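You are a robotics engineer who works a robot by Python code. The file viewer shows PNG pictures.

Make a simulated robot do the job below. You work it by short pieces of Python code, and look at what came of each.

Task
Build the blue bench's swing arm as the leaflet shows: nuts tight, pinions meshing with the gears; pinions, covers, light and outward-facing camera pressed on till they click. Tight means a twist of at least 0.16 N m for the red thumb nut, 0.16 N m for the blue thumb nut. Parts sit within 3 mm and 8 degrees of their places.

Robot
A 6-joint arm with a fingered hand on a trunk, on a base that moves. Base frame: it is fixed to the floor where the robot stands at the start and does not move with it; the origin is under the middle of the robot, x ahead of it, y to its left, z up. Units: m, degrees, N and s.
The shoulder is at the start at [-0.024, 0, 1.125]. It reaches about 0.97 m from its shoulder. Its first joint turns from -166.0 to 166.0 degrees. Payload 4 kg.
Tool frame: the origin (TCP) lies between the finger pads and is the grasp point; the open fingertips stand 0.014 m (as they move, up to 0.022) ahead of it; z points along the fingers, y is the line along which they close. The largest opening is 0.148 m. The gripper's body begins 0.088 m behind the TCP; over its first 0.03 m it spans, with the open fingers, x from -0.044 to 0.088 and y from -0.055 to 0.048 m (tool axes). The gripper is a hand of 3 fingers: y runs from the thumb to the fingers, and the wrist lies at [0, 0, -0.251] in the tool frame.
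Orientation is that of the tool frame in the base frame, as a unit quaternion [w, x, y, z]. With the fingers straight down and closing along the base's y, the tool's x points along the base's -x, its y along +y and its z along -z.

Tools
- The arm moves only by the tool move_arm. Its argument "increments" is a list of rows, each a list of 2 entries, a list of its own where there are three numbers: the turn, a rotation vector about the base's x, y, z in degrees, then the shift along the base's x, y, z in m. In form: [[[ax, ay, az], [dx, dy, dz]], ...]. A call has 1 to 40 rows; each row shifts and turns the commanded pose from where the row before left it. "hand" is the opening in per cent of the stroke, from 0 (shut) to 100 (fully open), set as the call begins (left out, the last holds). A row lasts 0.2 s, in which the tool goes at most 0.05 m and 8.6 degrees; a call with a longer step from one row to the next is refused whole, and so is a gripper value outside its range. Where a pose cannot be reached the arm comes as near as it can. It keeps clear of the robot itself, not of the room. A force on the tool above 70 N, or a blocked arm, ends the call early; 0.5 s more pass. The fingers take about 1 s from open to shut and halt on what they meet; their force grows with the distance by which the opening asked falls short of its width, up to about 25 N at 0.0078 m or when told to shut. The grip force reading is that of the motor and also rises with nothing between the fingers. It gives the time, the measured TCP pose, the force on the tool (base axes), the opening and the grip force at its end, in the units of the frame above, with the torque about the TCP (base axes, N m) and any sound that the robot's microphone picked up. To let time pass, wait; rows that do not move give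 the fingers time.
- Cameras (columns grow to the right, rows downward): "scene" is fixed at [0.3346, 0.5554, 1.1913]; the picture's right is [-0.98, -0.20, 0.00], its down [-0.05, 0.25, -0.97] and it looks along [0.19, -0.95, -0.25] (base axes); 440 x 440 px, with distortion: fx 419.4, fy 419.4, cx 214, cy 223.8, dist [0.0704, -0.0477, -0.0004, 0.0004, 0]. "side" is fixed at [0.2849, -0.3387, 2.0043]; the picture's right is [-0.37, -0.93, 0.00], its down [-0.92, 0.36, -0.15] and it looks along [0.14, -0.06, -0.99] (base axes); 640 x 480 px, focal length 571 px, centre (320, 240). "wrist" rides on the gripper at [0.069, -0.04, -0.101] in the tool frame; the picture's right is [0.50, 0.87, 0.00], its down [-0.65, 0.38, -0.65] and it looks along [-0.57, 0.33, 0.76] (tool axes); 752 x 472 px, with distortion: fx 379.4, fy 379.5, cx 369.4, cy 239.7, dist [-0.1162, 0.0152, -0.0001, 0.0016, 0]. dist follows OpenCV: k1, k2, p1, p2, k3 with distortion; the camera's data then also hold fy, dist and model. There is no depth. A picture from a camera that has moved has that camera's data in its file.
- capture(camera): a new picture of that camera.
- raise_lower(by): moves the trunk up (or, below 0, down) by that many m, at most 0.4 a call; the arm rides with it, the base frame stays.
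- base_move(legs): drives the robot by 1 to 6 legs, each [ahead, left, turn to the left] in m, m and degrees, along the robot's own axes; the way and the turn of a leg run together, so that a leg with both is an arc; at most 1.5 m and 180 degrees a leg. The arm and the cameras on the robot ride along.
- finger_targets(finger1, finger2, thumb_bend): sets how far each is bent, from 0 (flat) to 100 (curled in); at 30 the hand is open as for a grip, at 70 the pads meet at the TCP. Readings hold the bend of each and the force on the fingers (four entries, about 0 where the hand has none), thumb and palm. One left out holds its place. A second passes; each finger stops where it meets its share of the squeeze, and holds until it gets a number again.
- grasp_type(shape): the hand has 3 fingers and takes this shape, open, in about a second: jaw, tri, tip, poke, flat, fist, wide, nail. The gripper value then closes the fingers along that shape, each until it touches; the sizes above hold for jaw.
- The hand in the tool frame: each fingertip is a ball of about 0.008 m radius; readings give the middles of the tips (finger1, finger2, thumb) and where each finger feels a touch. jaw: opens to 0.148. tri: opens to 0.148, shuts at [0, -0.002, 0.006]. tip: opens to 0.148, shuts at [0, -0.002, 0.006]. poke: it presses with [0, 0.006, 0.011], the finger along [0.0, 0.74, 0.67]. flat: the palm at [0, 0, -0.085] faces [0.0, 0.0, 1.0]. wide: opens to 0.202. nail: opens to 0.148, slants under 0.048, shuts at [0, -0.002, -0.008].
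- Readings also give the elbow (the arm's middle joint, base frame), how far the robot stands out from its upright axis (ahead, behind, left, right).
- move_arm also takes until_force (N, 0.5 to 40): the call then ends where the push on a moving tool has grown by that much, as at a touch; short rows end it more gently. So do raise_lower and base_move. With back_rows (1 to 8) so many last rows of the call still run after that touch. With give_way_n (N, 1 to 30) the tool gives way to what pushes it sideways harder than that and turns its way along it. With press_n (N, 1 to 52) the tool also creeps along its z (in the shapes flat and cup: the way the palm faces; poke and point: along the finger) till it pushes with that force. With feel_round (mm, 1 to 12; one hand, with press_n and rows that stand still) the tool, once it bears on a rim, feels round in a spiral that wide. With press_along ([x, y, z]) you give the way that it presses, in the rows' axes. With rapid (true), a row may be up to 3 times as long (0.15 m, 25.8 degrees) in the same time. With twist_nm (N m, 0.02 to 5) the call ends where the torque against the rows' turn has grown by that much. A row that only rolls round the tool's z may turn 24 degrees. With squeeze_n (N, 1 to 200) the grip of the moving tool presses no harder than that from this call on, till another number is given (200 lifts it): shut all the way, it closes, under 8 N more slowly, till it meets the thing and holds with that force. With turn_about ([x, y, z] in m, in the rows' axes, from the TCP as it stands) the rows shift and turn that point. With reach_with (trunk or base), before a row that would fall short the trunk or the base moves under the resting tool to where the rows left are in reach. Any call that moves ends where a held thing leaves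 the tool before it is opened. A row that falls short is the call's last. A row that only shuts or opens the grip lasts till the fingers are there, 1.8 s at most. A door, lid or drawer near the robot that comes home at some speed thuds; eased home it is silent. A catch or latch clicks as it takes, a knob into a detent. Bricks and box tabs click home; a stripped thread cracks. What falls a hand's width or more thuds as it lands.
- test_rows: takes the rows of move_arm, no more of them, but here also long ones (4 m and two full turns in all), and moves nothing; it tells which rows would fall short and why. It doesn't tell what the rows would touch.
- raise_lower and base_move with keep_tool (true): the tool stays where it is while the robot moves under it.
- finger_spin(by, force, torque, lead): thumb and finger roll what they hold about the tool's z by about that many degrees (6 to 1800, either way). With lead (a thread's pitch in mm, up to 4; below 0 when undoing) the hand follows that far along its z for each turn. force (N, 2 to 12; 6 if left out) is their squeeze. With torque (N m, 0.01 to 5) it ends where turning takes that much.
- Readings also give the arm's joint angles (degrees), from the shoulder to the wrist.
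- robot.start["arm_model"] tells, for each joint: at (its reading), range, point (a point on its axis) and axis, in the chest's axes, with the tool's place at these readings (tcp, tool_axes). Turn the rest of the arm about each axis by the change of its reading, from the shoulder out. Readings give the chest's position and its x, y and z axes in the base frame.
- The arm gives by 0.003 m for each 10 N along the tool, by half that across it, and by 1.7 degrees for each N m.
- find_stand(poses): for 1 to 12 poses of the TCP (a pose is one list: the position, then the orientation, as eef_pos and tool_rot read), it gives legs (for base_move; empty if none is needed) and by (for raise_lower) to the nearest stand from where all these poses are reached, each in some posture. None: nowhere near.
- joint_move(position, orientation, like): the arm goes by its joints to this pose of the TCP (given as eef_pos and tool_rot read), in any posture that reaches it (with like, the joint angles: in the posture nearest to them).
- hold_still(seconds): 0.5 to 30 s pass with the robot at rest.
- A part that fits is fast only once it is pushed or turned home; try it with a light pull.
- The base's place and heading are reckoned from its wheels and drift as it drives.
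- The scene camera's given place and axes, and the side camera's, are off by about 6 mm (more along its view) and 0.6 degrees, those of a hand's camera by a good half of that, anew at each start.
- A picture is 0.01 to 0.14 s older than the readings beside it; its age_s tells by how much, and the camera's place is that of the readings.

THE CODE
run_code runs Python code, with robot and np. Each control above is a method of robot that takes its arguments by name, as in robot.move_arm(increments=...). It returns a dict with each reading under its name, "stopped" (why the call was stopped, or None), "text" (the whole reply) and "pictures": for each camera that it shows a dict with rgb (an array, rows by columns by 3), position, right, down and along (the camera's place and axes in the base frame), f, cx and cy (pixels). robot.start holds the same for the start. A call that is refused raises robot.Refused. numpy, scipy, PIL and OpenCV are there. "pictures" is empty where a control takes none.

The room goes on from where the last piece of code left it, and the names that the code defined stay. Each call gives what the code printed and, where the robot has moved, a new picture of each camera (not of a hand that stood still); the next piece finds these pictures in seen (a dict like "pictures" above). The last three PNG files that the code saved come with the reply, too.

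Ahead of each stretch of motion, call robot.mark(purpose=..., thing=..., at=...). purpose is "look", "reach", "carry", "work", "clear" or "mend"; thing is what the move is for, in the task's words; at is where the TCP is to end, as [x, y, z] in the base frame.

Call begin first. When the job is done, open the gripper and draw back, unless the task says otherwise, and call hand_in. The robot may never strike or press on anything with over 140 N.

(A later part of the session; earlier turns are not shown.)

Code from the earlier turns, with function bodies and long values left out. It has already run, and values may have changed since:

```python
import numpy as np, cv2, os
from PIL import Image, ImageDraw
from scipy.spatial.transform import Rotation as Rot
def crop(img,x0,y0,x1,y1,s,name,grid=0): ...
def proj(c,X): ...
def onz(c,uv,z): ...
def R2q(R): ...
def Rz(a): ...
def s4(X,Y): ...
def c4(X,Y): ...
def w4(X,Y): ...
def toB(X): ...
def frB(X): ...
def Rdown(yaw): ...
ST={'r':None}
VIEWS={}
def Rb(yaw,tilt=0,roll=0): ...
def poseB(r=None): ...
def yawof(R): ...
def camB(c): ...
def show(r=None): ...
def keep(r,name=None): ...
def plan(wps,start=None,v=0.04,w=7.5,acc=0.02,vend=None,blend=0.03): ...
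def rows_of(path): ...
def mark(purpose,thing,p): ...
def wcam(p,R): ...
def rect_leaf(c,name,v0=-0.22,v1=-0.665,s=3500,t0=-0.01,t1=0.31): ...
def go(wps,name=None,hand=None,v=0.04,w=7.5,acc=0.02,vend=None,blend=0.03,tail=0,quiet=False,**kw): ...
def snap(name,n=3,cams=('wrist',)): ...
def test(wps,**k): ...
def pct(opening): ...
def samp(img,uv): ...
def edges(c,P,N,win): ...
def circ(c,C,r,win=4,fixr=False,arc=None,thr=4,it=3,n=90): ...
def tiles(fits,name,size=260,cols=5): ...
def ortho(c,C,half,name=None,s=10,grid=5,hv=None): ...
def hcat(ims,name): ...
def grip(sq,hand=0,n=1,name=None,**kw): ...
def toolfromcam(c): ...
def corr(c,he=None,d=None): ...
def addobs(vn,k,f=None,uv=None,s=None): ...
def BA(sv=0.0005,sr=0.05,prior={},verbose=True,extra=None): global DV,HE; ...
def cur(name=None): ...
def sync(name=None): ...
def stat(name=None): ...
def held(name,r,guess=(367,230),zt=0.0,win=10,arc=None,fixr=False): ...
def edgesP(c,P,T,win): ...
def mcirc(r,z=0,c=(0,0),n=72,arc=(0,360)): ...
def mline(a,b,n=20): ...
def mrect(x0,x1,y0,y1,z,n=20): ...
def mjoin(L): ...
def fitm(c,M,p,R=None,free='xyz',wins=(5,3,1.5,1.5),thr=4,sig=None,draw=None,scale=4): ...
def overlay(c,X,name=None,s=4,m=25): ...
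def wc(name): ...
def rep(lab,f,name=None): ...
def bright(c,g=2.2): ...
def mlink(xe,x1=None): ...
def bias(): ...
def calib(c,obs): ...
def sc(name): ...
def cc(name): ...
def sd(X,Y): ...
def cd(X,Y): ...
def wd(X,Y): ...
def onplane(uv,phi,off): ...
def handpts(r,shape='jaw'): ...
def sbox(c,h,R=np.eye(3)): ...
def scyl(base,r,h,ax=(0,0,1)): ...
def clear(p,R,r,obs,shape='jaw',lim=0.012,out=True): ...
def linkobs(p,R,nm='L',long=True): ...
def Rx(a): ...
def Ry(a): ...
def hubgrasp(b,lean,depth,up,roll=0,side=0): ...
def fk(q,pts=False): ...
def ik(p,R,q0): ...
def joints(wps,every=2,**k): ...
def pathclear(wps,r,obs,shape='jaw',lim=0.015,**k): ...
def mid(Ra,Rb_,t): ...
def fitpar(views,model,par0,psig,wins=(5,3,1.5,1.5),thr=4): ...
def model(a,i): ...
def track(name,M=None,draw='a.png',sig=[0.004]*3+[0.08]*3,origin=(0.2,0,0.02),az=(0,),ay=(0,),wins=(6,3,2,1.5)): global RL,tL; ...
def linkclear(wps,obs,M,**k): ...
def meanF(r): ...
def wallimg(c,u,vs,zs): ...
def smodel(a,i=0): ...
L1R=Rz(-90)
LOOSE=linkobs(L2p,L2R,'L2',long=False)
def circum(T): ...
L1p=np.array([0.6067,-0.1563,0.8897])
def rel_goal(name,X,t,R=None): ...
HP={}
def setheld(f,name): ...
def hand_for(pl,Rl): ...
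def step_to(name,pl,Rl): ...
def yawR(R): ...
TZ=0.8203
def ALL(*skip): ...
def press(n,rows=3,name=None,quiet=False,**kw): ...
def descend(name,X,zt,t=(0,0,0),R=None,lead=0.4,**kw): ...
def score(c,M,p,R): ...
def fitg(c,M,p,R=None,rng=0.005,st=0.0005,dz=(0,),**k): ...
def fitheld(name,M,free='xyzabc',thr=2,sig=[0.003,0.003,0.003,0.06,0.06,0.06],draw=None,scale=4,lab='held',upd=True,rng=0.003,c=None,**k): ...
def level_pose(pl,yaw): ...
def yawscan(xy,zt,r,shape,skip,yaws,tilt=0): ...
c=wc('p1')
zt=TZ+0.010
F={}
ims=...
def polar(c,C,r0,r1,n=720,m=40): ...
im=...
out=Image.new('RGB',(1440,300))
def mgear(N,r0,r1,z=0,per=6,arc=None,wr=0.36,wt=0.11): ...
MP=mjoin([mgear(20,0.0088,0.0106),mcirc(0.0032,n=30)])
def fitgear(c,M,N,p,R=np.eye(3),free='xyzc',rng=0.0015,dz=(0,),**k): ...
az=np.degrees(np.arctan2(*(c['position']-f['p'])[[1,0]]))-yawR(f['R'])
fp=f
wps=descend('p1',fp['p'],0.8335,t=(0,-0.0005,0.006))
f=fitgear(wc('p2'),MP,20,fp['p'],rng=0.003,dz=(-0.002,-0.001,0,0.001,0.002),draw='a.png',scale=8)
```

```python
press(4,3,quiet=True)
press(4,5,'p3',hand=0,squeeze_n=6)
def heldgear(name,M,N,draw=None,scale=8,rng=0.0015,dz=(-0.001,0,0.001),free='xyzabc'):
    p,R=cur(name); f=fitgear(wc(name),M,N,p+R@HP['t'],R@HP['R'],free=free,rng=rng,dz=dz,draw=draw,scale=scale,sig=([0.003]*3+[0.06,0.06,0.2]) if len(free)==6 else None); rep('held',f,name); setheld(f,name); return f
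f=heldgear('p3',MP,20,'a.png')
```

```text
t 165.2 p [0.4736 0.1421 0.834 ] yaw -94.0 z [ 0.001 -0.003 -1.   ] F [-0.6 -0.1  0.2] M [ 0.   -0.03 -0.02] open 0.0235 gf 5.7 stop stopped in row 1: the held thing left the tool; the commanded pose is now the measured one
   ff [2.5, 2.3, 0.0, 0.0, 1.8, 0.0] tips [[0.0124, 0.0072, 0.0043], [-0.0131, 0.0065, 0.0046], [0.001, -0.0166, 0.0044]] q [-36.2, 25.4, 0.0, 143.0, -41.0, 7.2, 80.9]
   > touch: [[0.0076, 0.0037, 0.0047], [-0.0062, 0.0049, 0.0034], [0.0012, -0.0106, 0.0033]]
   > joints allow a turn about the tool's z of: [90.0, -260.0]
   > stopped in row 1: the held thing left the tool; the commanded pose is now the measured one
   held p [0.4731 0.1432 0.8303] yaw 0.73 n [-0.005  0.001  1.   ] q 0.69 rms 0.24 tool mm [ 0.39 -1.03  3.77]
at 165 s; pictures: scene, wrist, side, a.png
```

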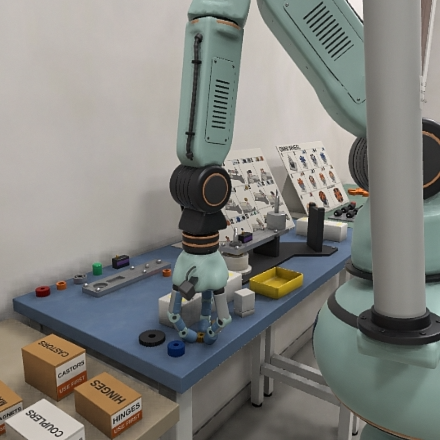

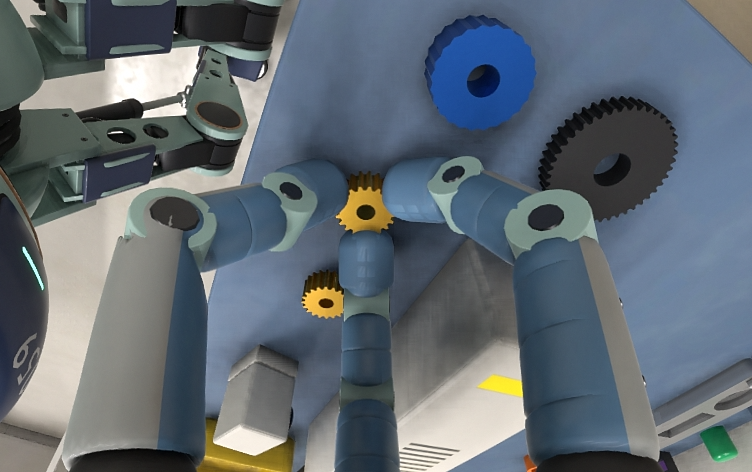

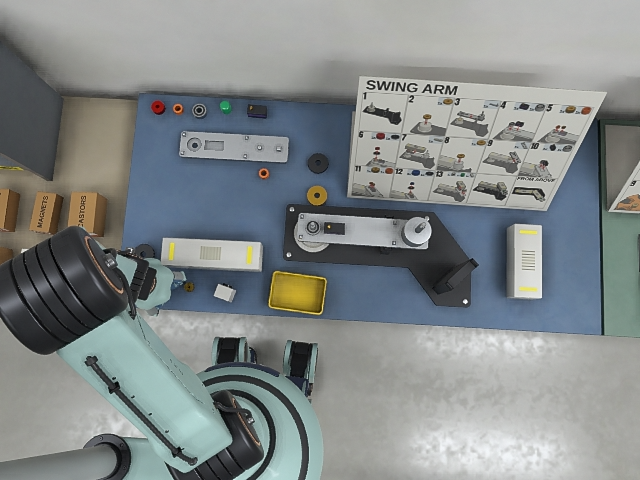

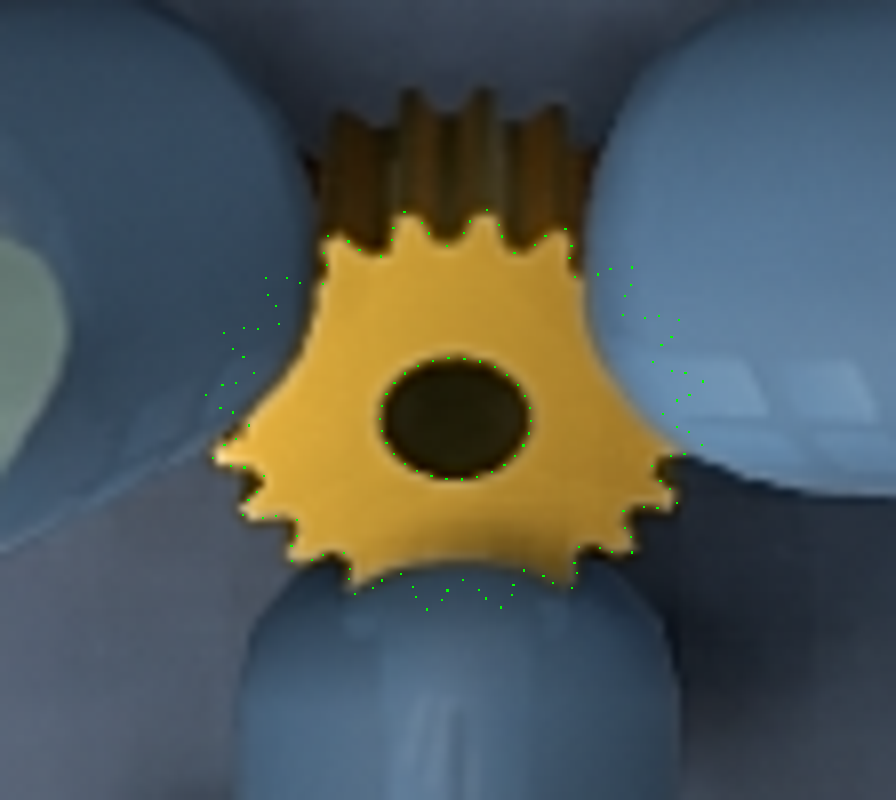

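```python
press(8,5,'p4')
f=heldgear('p4',MP,20)
mark('carry','pinion',[0.6067,-0.1883,0.924])
go([(ST['cmd'][0]+[0,0,0.024],None)],'p5',v=0.008,acc=0.008)
f=heldgear('p5',MP,20,'a.png')
```

```text
t 166.3 p [0.4734 0.1419 0.8335] yaw -94.0 z [ 0.003  0.001 -1.   ] F [-0.6  1.1 11. ] M [ 0.04  0.14 -0.03] open 0.0235 gf 6.4 stop None
   ff [4.4, 3.4, 0.1, 0.0, 10.5, 0.0] tips [[0.0133, 0.0079, 0.0036], [-0.0131, 0.0065, 0.0046], [0.0003, -0.0147, 0.0033]] q [-36.2, 25.5, 0.0, 143.2, -41.7, 6.9, 81.6]
   > mean force: [0.39, 0.41, 8.63]
   > touch: [[0.008, 0.004, 0.0037], [-0.0075, 0.0053, 0.0038], [0.0005, -0.0137, 0.0098]]
   > joints allow a turn about the tool's z of: [90.0, -260.0]
   held p [0.4714 0.1432 0.8289] yaw 0.52 n [-0.001  0.004  1.   ] q 0.73 rms 0.23 tool mm [ 0.51 -0.2   2.81]
t 167.5 p [0.4716 0.1427 0.8556] yaw -94.0 z [ 0.003 -0.002 -1.   ] F [ 0.6 -0.7  0.2] M [-0.02  0.04  0.02] open 0.0218 gf 5.9 stop None
   ff [3.2, 2.7, 0.0, 0.1, 1.9, 0.0] tips [[0.0134, 0.0074, 0.0043], [-0.0126, 0.0077, 0.0049], [0.0001, -0.0163, 0.0054]] q [-36.6, 21.2, 0.0, 143.5, -27.4, 10.4, 67.5]
   > touch: [[0.0079, 0.0046, 0.0041], [-0.0062, 0.0047, 0.004], [0.0007, -0.0101, 0.0041]]
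   > joints allow a turn about the tool's z of: [110.0, -240.0]
   read-cmd mm [ 0.   0.1 -0.1]
   held p [0.4725 0.1431 0.8515] yaw 1.11 n [-0.026  0.02   0.999] q 0.69 rms 0.28 tool mm [ 0.79 -1.01  3.41]
at 168 s; pictures: scene, wrist, side, a.png
```

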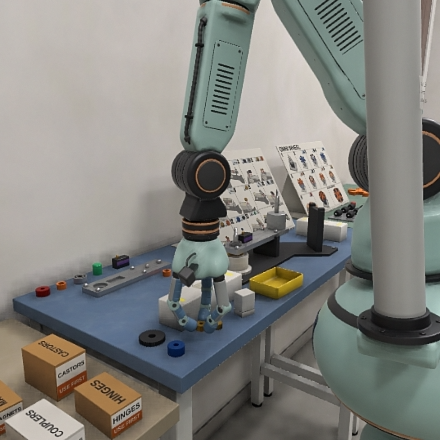

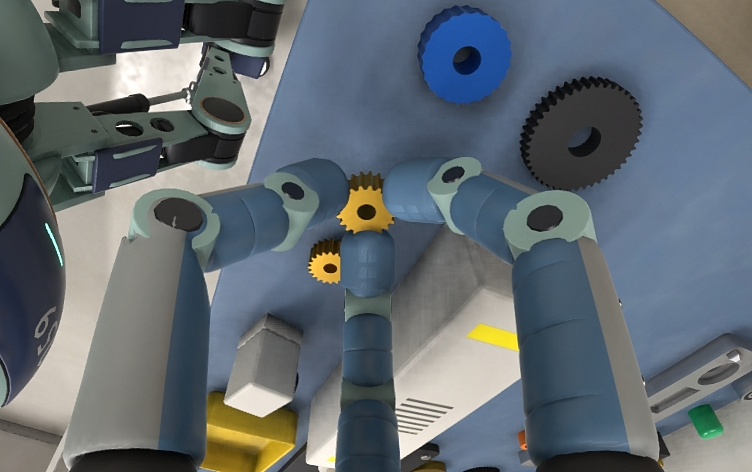

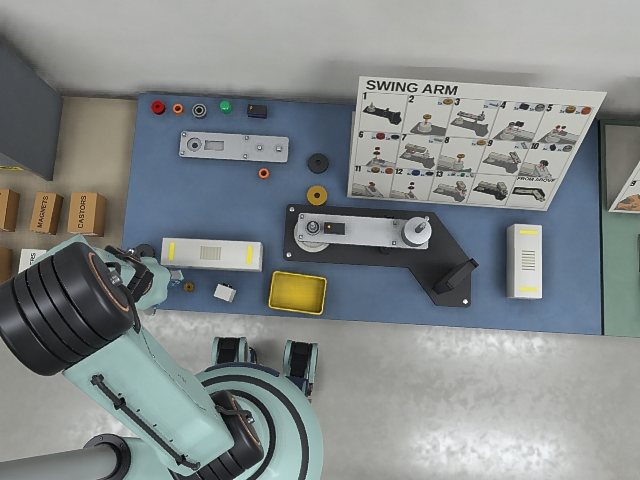

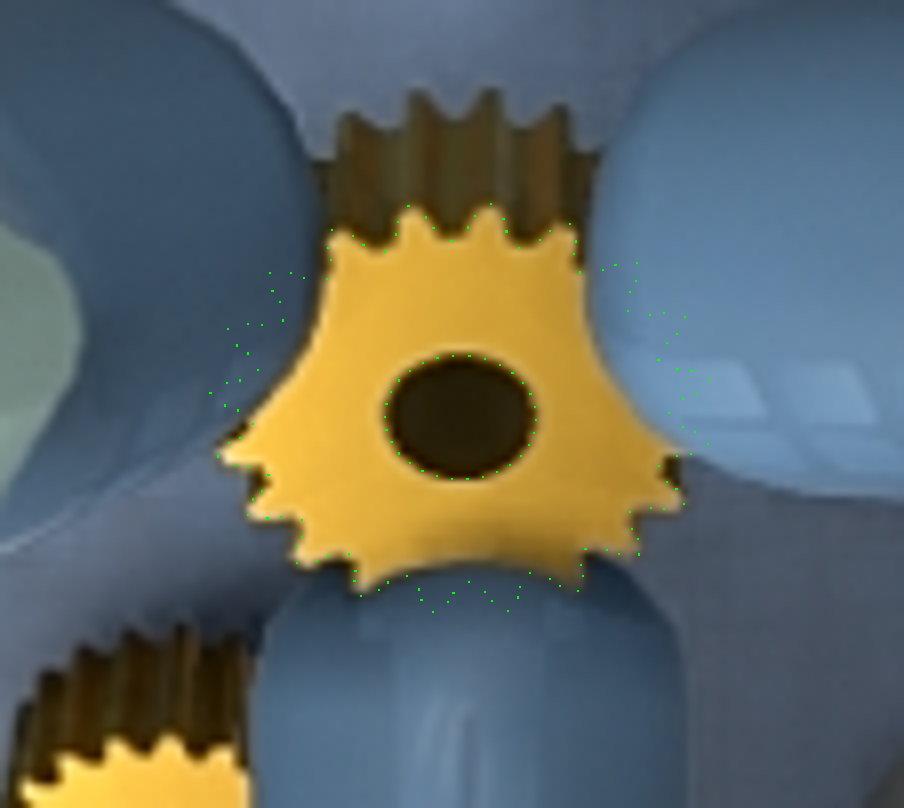

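```python
def heldgear(name,M,N,draw=None,scale=8,rng=0.0015,dz=(-0.001,0,0.001),free='xyzabc'):
    p,R=cur(name); c=wc(name); f=fitgear(c,M,N,p+R@HP['t'],R@HP['R'],free='xyzc',rng=rng,dz=dz)
    az=np.degrees(np.arctan2(*(c['position']-f['p'])[[1,0]]))-yawR(f['R'])
    Mb=mgear(20,0.0088,0.0106,z=-0.010,arc=(az,30)) if N==20 else mgear(44,0.0208,0.0226,z=-0.008,arc=(az,30))
    f=fitm(c,mjoin([M,Mb,Mb]),f['p'],f['R'],free=free,wins=(2,1.5,1.2),thr=2,draw=draw,scale=scale,sig=[0.003]*3+[0.06,0.06,0.2]); rep('held',f,name); setheld(f,name); return f
f=heldgear('p5',MP,20)
SS1=np.array([0.6069,-0.1881,0.9087])
pg,Rg=level_pose(SS1+[0,0,0.0084+0.008+0.010],-120); print(pg,Rg[:,2])
pc,Rc_=ST['cmd']
wps=[(pc+[0.005,-0.01,0.06],None),(np.array([0.57,-0.12,0.975]),mid(Rc_,Rg,0.75)),(pg+[-0.003,0,0.03],Rg),(pg,Rg)]
pathclear(wps,0.016,ALL('pin1'),lim=0.03)
```

```text
held p [0.4727 0.1426 0.8508] yaw 1.03 n [-0.03   0.035  0.999] q 0.77 rms 0.27 tool mm [ 0.26 -0.72  4.2 ]
[ 0.6074 -0.1889  0.9393] [-0.0097  0.0401 -0.9991]
   path servo1s f2tip 12.3 [ 0.607 -0.189  0.939]
   path sh1 thtip 14.1 [ 0.607 -0.189  0.939]
   path servo1 f2tip 15.7 [ 0.607 -0.189  0.939]
   path blue f1dist 20.5 [0.472 0.143 0.856]
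   path bench f1tip 21.5 [0.472 0.143 0.856]
   path pin2 f2dist 22.0 [0.472 0.143 0.856]
   path cover f2mid 23.8 [0.472 0.143 0.856]
   path brgA f1tip 30.0 [ 0.607 -0.189  0.939]
at 168 s; pictures: none, as the robot has not moved
```

```python
go(wps,'p6',v=0.04,acc=0.015,blend=0.04)
f=heldgear('p6',MP,20)
c=wc('p6'); crop(c['rgb'],230,20,520,300,4,'a.png')
```

```text
t 171.0 p [ 0.6078 -0.1896  0.9387] yaw -120.2 z [-0.007  0.04  -0.999] F [-0.6  0.3  0.1] M [-0.01  0.02  0.01] open 0.0218 gf 5.8 stop None
   ff [3.6, 2.7, 0.0, 0.0, 2.3, 0.0] tips [[0.0134, 0.0074, 0.0043], [-0.0129, 0.0067, 0.0039], [0.0001, -0.0163, 0.0054]] q [24.2, 16.8, 0.0, 121.8, 8.5, 36.0, -0.6]
   > touch: [[0.0085, 0.0042, 0.0042], [-0.0076, 0.0046, 0.0046], [0.0007, -0.0099, 0.0039]]
   > joints allow a turn about the tool's z of: [170.0, -170.0]
   read-cmd mm [ 0.4 -0.8 -0.6]
   held p [ 0.6089 -0.1895  0.9346] yaw -25.60 n [-0.019 -0.017  1.   ] q 0.72 rms 0.30 tool mm [ 0.27 -0.91  4.15]
at 171 s; pictures: scene, wrist, side, a.png
```

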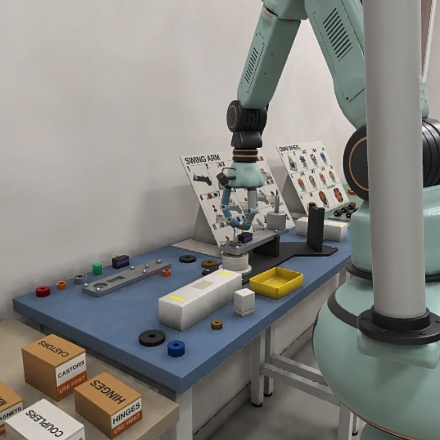

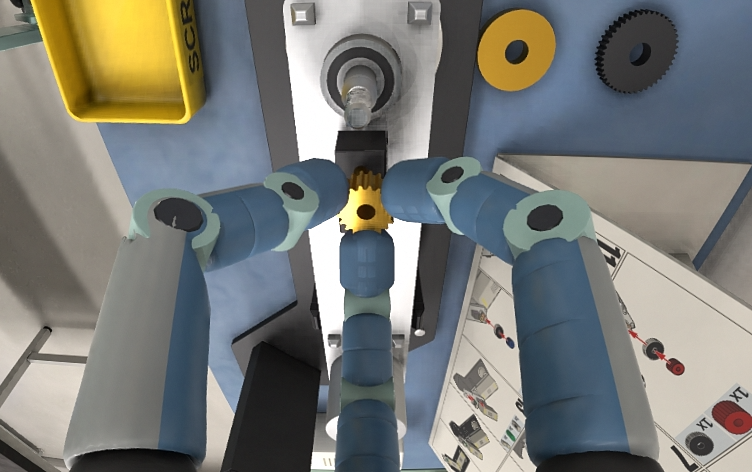

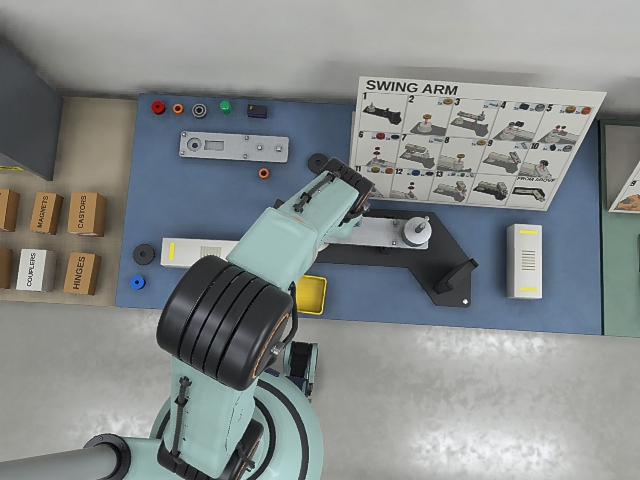

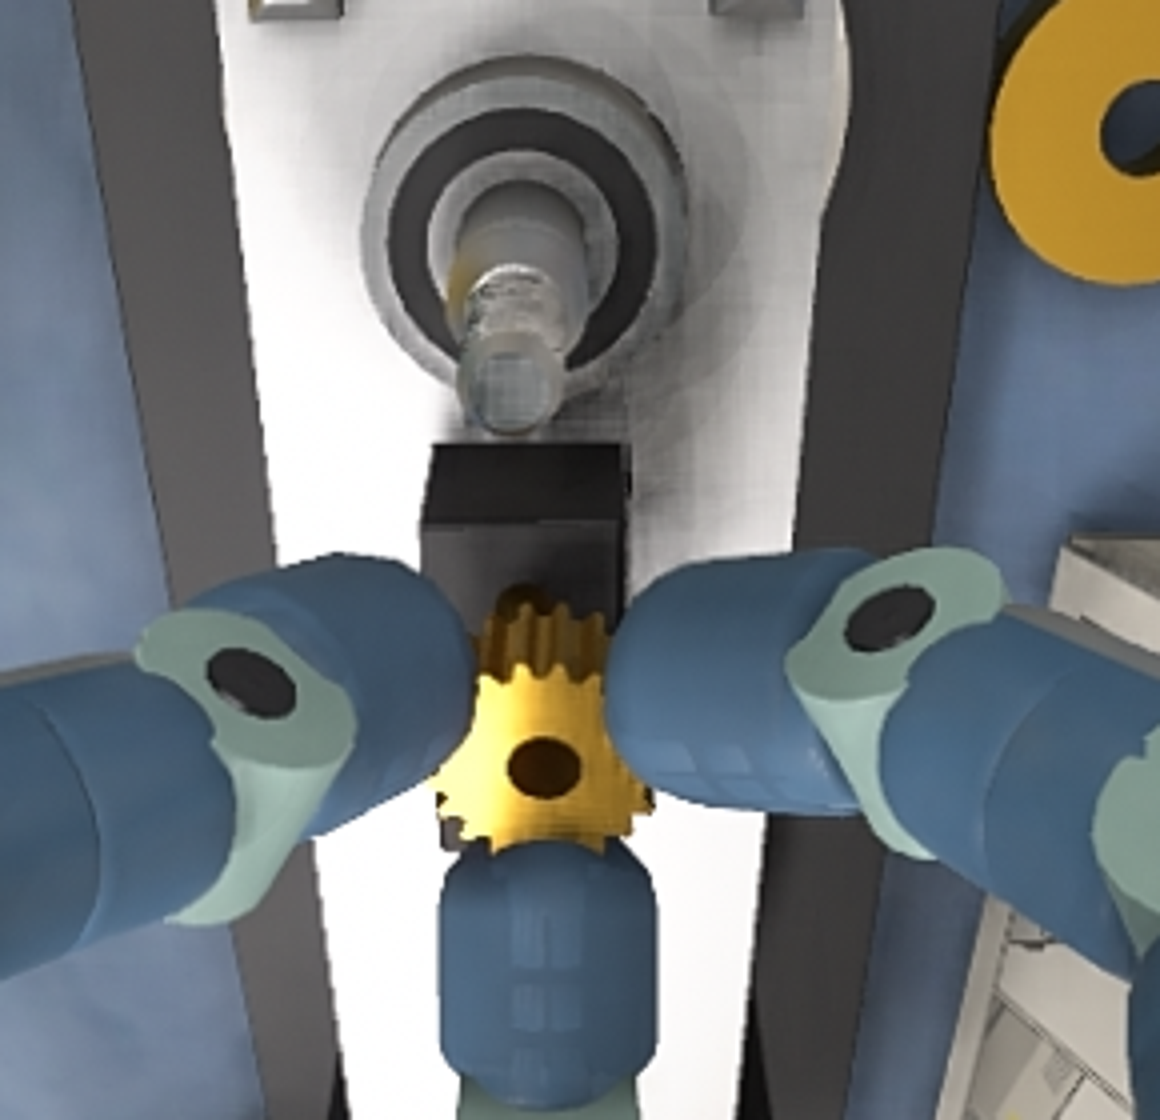

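```python
MLB=mjoin([mline((-0.024,0.028,0),(0.14,0.028,0),50),mline((-0.024,-0.028,0),(0.14,-0.028,0),50),mcirc(0.0124,0.008,n=48),mcirc(0.00883,0.008,n=36),mcirc(0.015,0.008,n=36)])
def servo_m(l=0.0394,w=0.0196,shaft=True,full=True):
    "origin at the base of the output shaft, x along the link"
    x0=-(l/2-0.0107);x1=x0+l
    L=[mline((x0,-w/2,0),(x0,w/2,0),14),mline((x0,w/2,0),(x0,w/2,-0.017),8),mline((x0,-w/2,0),(x0,-w/2,-0.017),8),mline((x0,w/2,0),(x1,w/2,0),16),mline((x0,-w/2,0),(x1,-w/2,0),16)]
    if full: L.append(mline((x1,-w/2,0),(x1,w/2,0),10))
    if shaft: L.append(mcirc(0.0021,0.0084,n=16))
    return mjoin(L)
ims=[]
for k in['g8','p6']:
    c=wc(k); fl=fitg(c,MLB,L1p,L1R,rng=0.003,dz=(-0.001,0,0.001),free='xyzc',thr=3); rep(k+' link',fl)
    fsv=fitg(bright(c),servo_m(shaft=k!='p6'),fl['p']+fl['R']@[0.0317,0,0.019],fl['R'],rng=0.0015,free='xyc',thr=2,draw=True,scale=5); ims.append(fsv['im']); rep('  servo',fsv); print('   rel',fl['R'].T@(fsv['p']-fl['p'])*1000)
hcat(ims,'a.png')
c=wc('p6'); fb=fitm(bright(c),mcirc(0.003,0,n=20,arc=(120,240)),fsv['p'],fsv['R'],free='xy',wins=(2,1.5),thr=1.5,draw='b.png',scale=14); rep('shaft base',fb)
print('pinion bottom - shaft base mm',(f['p']-0.010*f['R'][:,2]-fsv['p'])*1000)
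```

```text
g8 link p [ 0.607  -0.1558  0.8905] yaw -89.86 n [0. 0. 1.] q 0.62 rms 0.25
     servo p [ 0.6066 -0.187   0.9095] yaw -89.27 n [0. 0. 1.] q 0.72 rms 0.32
   rel [31.2019 -0.5503 19.    ]
   p6 link p [ 0.6068 -0.1563  0.8908] yaw -89.78 n [0. 0. 1.] q 0.78 rms 0.31
     servo p [ 0.6068 -0.1875  0.9098] yaw -88.42 n [0. 0. 1.] q 0.53 rms 0.38
   rel [31.1799 -0.0811 19.    ]
   shaft base p [ 0.6066 -0.188   0.9098] yaw -88.42 n [0. 0. 1.] q 0.80 rms 0.18
pinion bottom - shaft base mm [ 2.2926 -1.9099 14.7438]
at 171 s; pictures: a.png, b.png
```

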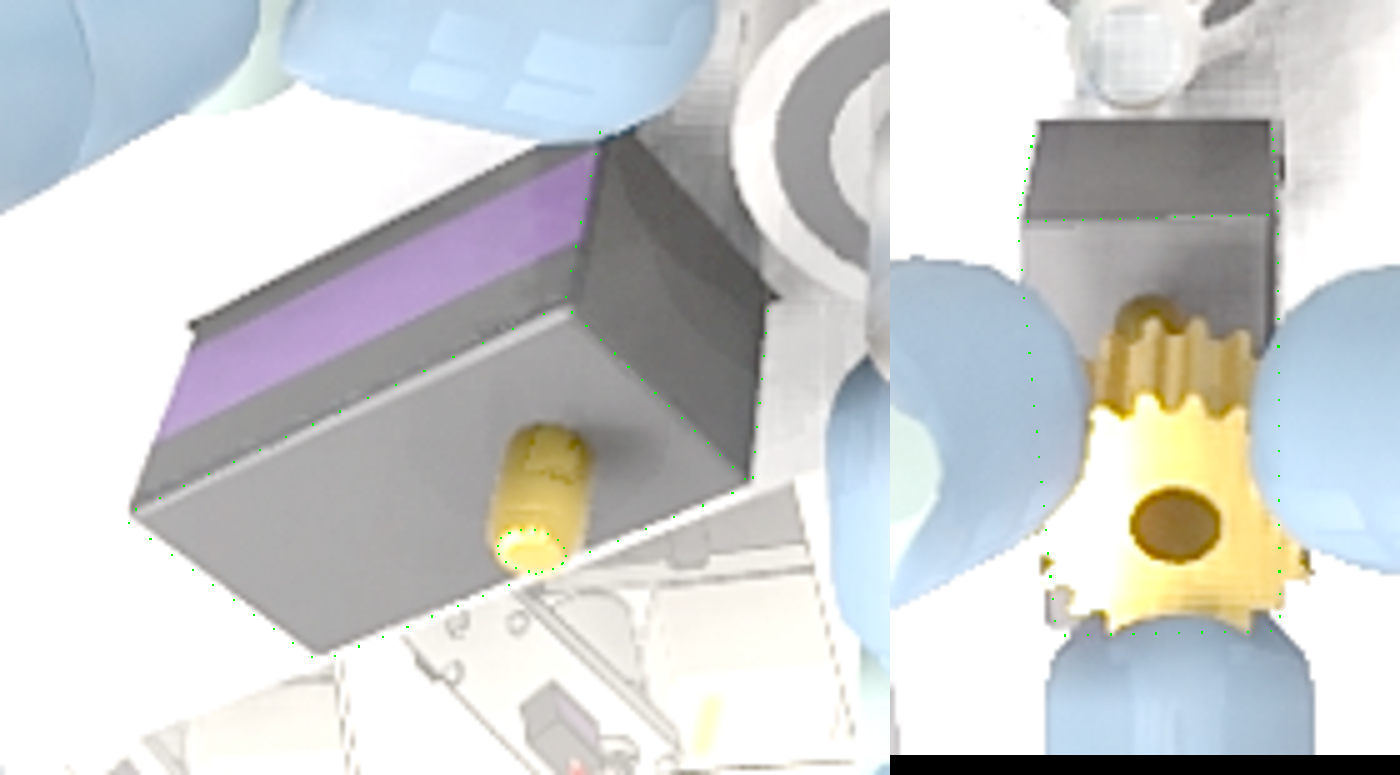

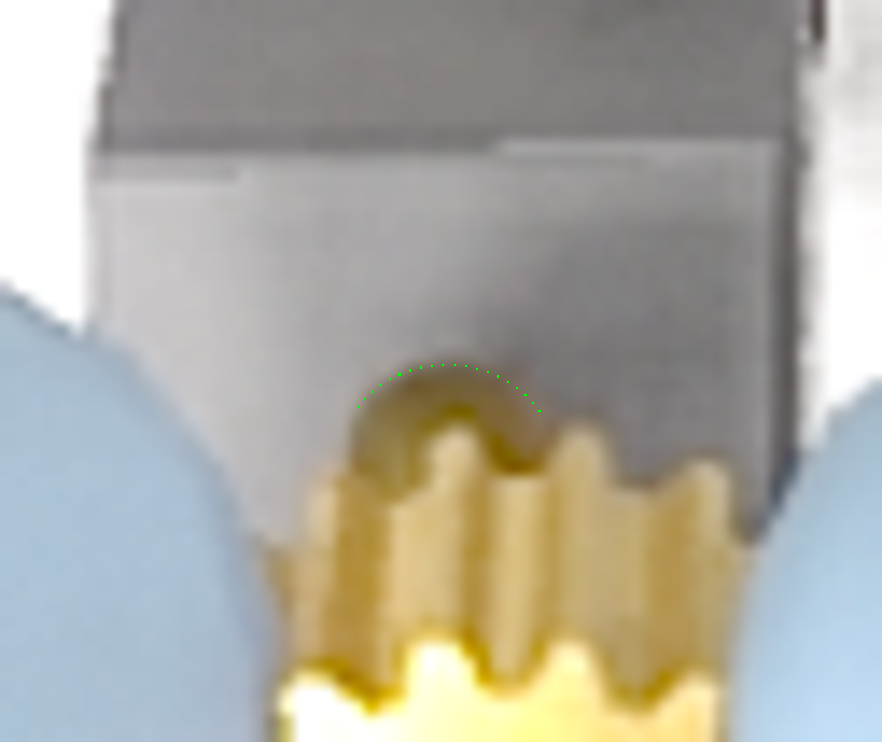

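```python
def level_step(name,f,target,h,gain=1.0):
    "move so that the bottom centre of the held round part (height h) comes to target; gain: share of the tilt taken out"
    n=f['R'][:,2]; ax=np.cross(n,[0,0,1.]); Q=Rot.from_rotvec(ax*gain).as_matrix(); Rl=Q@f['R']
    return step_to(name,np.array(target)+h*Rl[:,2],Rl)
SSrel=np.array([0.0315,-0.0003,0.019])
g=level_step('p6',f,fl['p']+fl['R']@SSrel+[0,0,0.0104],0.010,0.5)
go([g],'p7',v=0.003,tail=1)
def servo_off(k,h=0.010):
    f=heldgear(k,MP,20); c=wc(k)
    fl=fitg(c,MLB,L1p,L1R,rng=0.003,dz=(-0.001,0,0.001),free='xyzc',thr=3); rep('link',fl)
    d=f['p']-h*f['R'][:,2]-(fl['p']+fl['R']@SSrel); print('   pinion bottom - shaft base mm',d*1000); return f,fl,d
f,fl,d=servo_off('p7'); crop(VIEWS['p7']['wrist']['rgb'],280,100,460,280,6,'a.png')
```

```text
t 171.8 p [ 0.6073 -0.1881  0.9346] yaw -120.4 z [-0.02   0.031 -0.999] F [ 1.2 -0.3  0. ] M [0.01 0.   0.04] open 0.0219 gf 6.4 stop None
   ff [3.3, 2.7, 0.0, 0.1, 2.4, 0.0] tips [[0.0134, 0.0074, 0.0043], [-0.0129, 0.0067, 0.0039], [0.0001, -0.0163, 0.0054]] q [23.6, 17.2, 0.0, 122.2, 7.2, 35.5, 1.0]
   > touch: [[0.0076, 0.0044, 0.0036], [-0.0068, 0.0045, 0.0041], [0.0008, -0.0102, 0.0044]]
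   > joints allow a turn about the tool's z of: [170.0, -170.0]
   read-cmd mm [ 2.3 -0.9 -0.3]
   held p [ 0.6069 -0.1872  0.9308] yaw -26.13 n [-0.022 -0.008  1.   ] q 0.73 rms 0.29 tool mm [ 0.12 -0.92  4.35]
   link p [ 0.6076 -0.1556  0.8917] yaw -89.84 n [0. 0. 1.] q 0.75 rms 0.31
   pinion bottom - shaft base mm [-0.2306  0.0647 10.16  ]
at 172 s; pictures: scene, wrist, side, a.png
```

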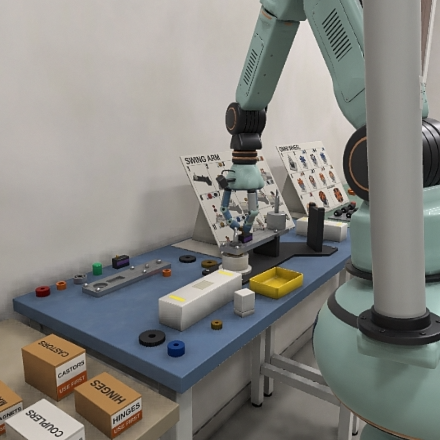

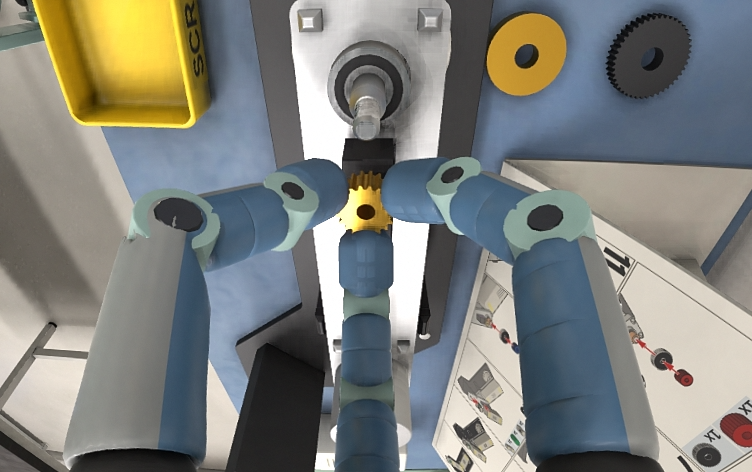

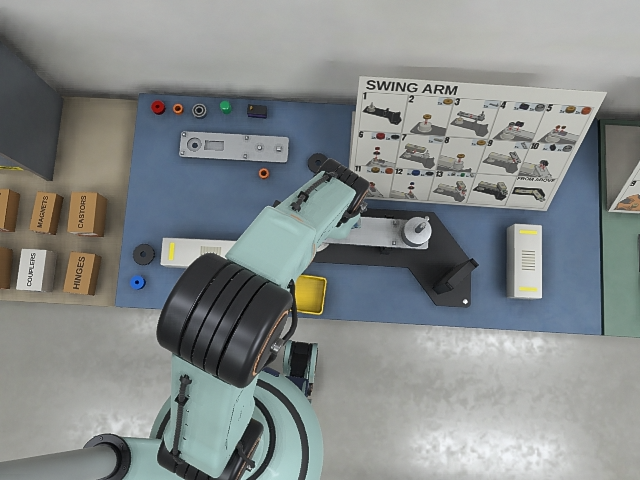

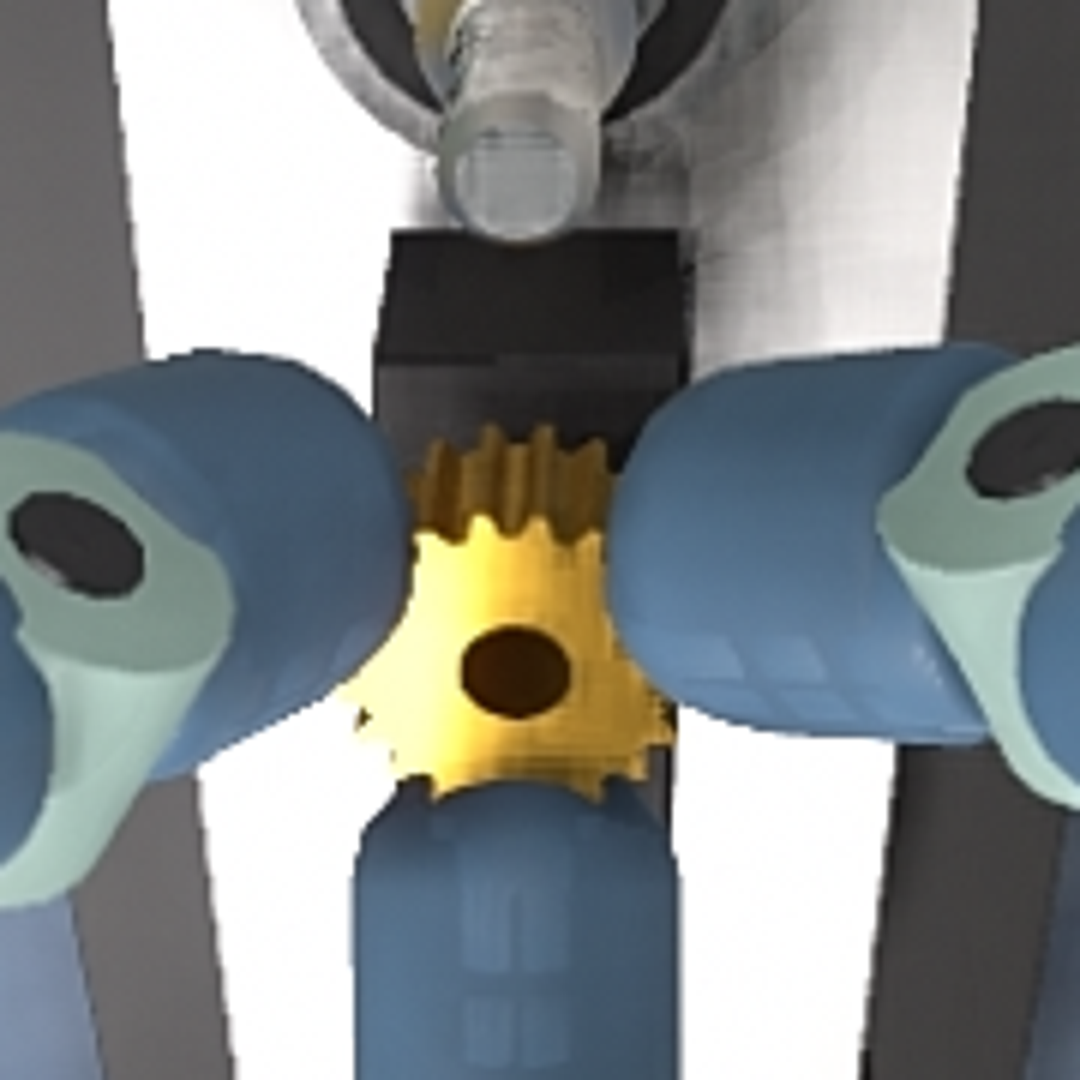

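```python
pc,Rc_=ST['cmd']
go([(pc+[0.0002,0,-0.0105],None)],'p8',v=0.0015,acc=0.0015,until_force=4,tail=2)
f,fl,d=servo_off('p8'); crop(VIEWS['p8']['wrist']['rgb'],280,100,460,280,6,'a.png')
```

```text
t 174.0 p [ 0.6054 -0.1885  0.9235] yaw -120.4 z [-0.017  0.031 -0.999] F [ 0.1 -0.7  3.2] M [0.01 0.03 0.01] open 0.0215 gf 5.9 stop None
   ff [3.3, 3.0, 0.0, 0.0, 2.1, 0.0] tips [[0.0134, 0.0074, 0.0043], [-0.0129, 0.0067, 0.0039], [0.0001, -0.0163, 0.0054]] q [23.6, 18.4, 0.0, 122.5, 7.5, 34.0, 0.7]
   > mean force: [-0.16, -0.14, 1.35]
   > touch: [[0.008, 0.0042, 0.004], [-0.007, 0.0044, 0.004], [0.0009, -0.0094, 0.004]]
   > joints allow a turn about the tool's z of: [170.0, -170.0]
   read-cmd mm [ 0.2 -1.4 -0.9]
   held p [ 0.6074 -0.1877  0.9215] yaw -25.62 n [-0.009 -0.007  1.   ] q 0.72 rms 0.31 tool mm [ 0.59 -0.85  3.59]
   link p [ 0.6079 -0.1566  0.891 ] yaw -89.76 n [0. 0. 1.] q 0.76 rms 0.28
   pinion bottom - shaft base mm [-0.2441  0.5031  1.5142]
at 174 s; pictures: scene, wrist, side, a.png
```

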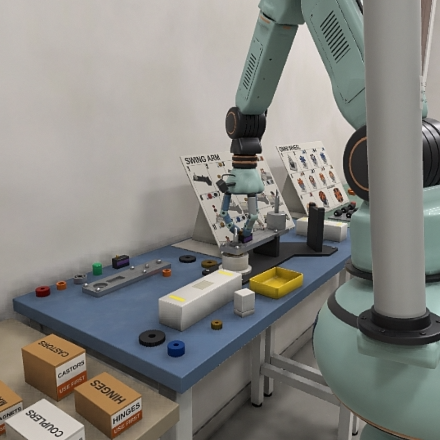

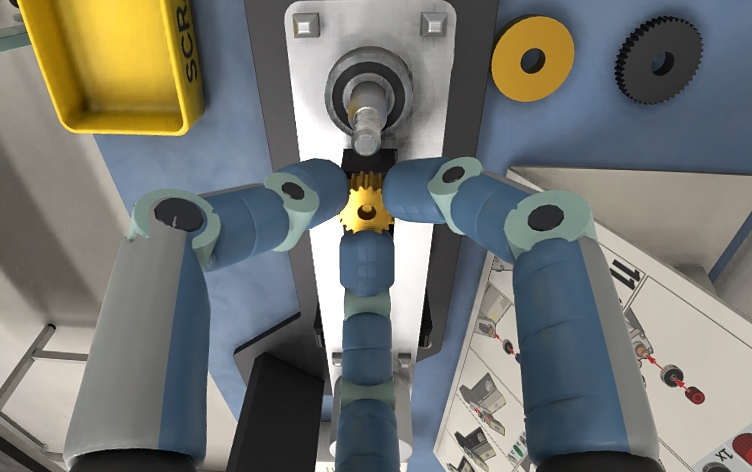

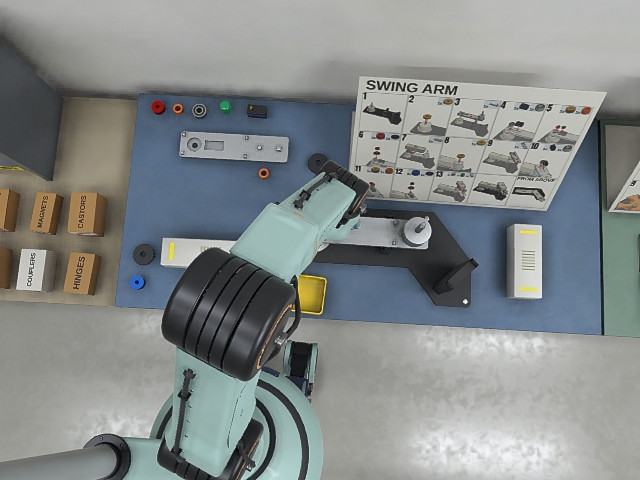

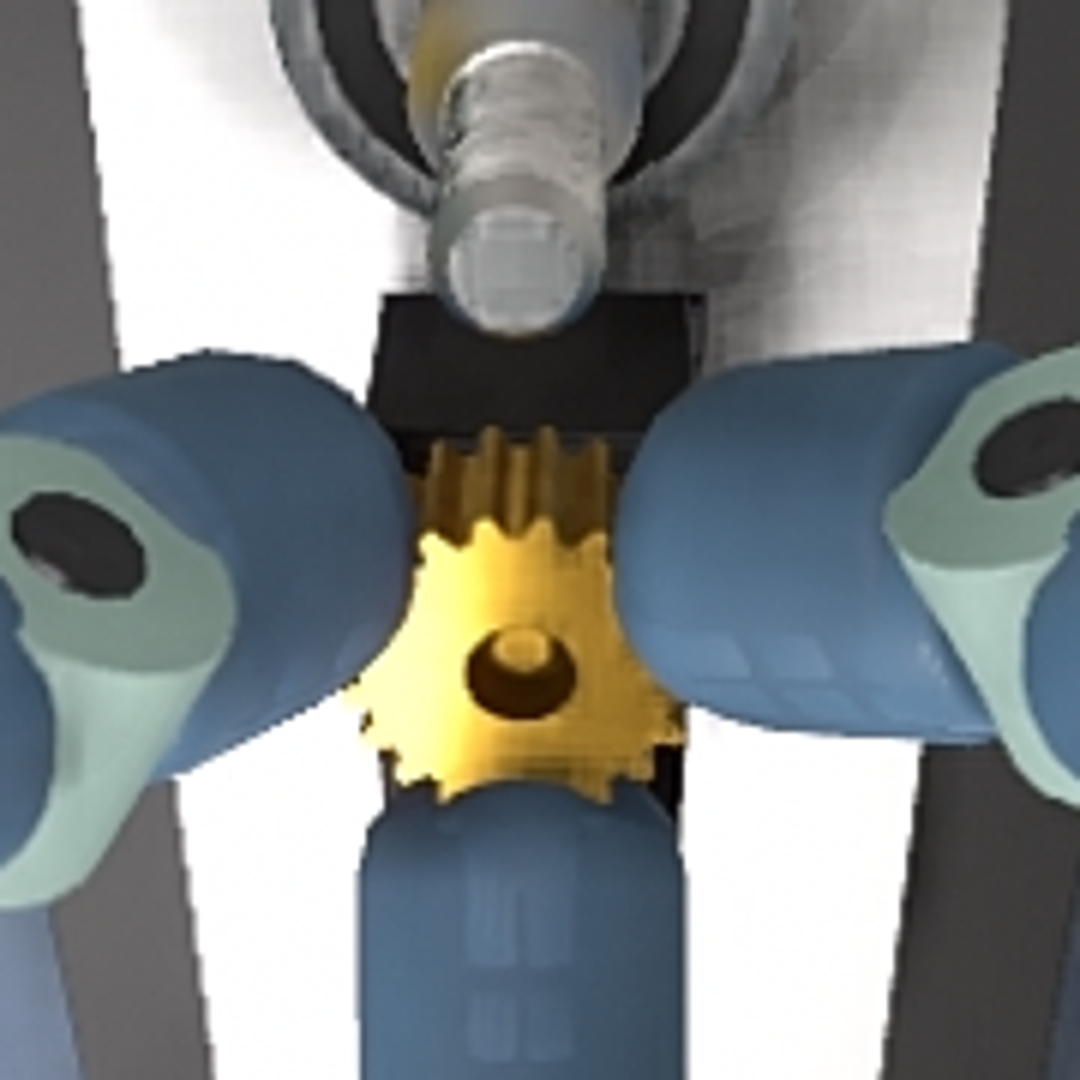

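```python
mark('work','pinion',[0.6067,-0.1883,0.922])
grip(14,hand=0,n=1)
press(12,6,'p9')
f,fl,d=servo_off('p9'); crop(VIEWS['p9']['wrist']['rgb'],280,100,460,280,6,'a.png')
```

```text
t 174.6 p [ 0.6053 -0.1886  0.9232] yaw -120.4 z [-0.018  0.029 -0.999] F [-0.  -0.4  1.7] M [ 0.02 -0.02 -0.02] open 0.0211 gf 14.1 stop None
   ff [10.3, 9.0, 0.0, 0.0, 8.3, 0.0] tips [[0.0118, 0.0063, 0.0036], [-0.0119, 0.0072, 0.0019], [-0.0002, -0.0142, 0.0034]] q [23.6, 18.4, 0.0, 122.5, 7.5, 34.0, 0.7]
   > mean force: [-0.05, 0.02, 1.06]
   > touch: [[0.0077, 0.0034, 0.0042], [-0.0068, 0.0054, 0.0035], [0.0012, -0.0094, 0.0043]]
   > joints allow a turn about the tool's z of: [170.0, -170.0]
t 176.2 p [ 0.6071 -0.1879  0.9206] yaw -120.4 z [-0.016  0.029 -0.999] F [ 0.3 -1.1 11.9] M [-0.01  0.    0.01] open 0.0218 gf 14.5 stop None
   ff [13.2, 14.4, 0.0, 0.0, 10.0, 0.1] tips [[0.0118, 0.0075, 0.0023], [-0.0119, 0.0061, 0.0026], [0.0002, -0.0142, 0.0038]] q [23.5, 18.7, 0.0, 122.6, 7.6, 33.4, 0.7]
   > mean force: [-0.03, -1.2, 8.38]
   > touch: [[0.0078, 0.004, 0.0035], [-0.0072, 0.0059, 0.0049], [0.0018, -0.009, 0.0038]]
   > joints allow a turn about the tool's z of: [170.0, -170.0]
   > heard: snap
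   held p [ 0.6074 -0.1861  0.9193] yaw -26.33 n [0.001 0.008 1.   ] q 0.67 rms 0.29 tool mm [ 1.16 -0.97  1.4 ]
   link p [ 0.6077 -0.1554  0.889 ] yaw -89.79 n [0. 0. 1.] q 0.70 rms 0.25
   pinion bottom - shaft base mm [-0.0729  0.7001  1.2386]
at 176 s; pictures: scene, wrist, side, a.png
```

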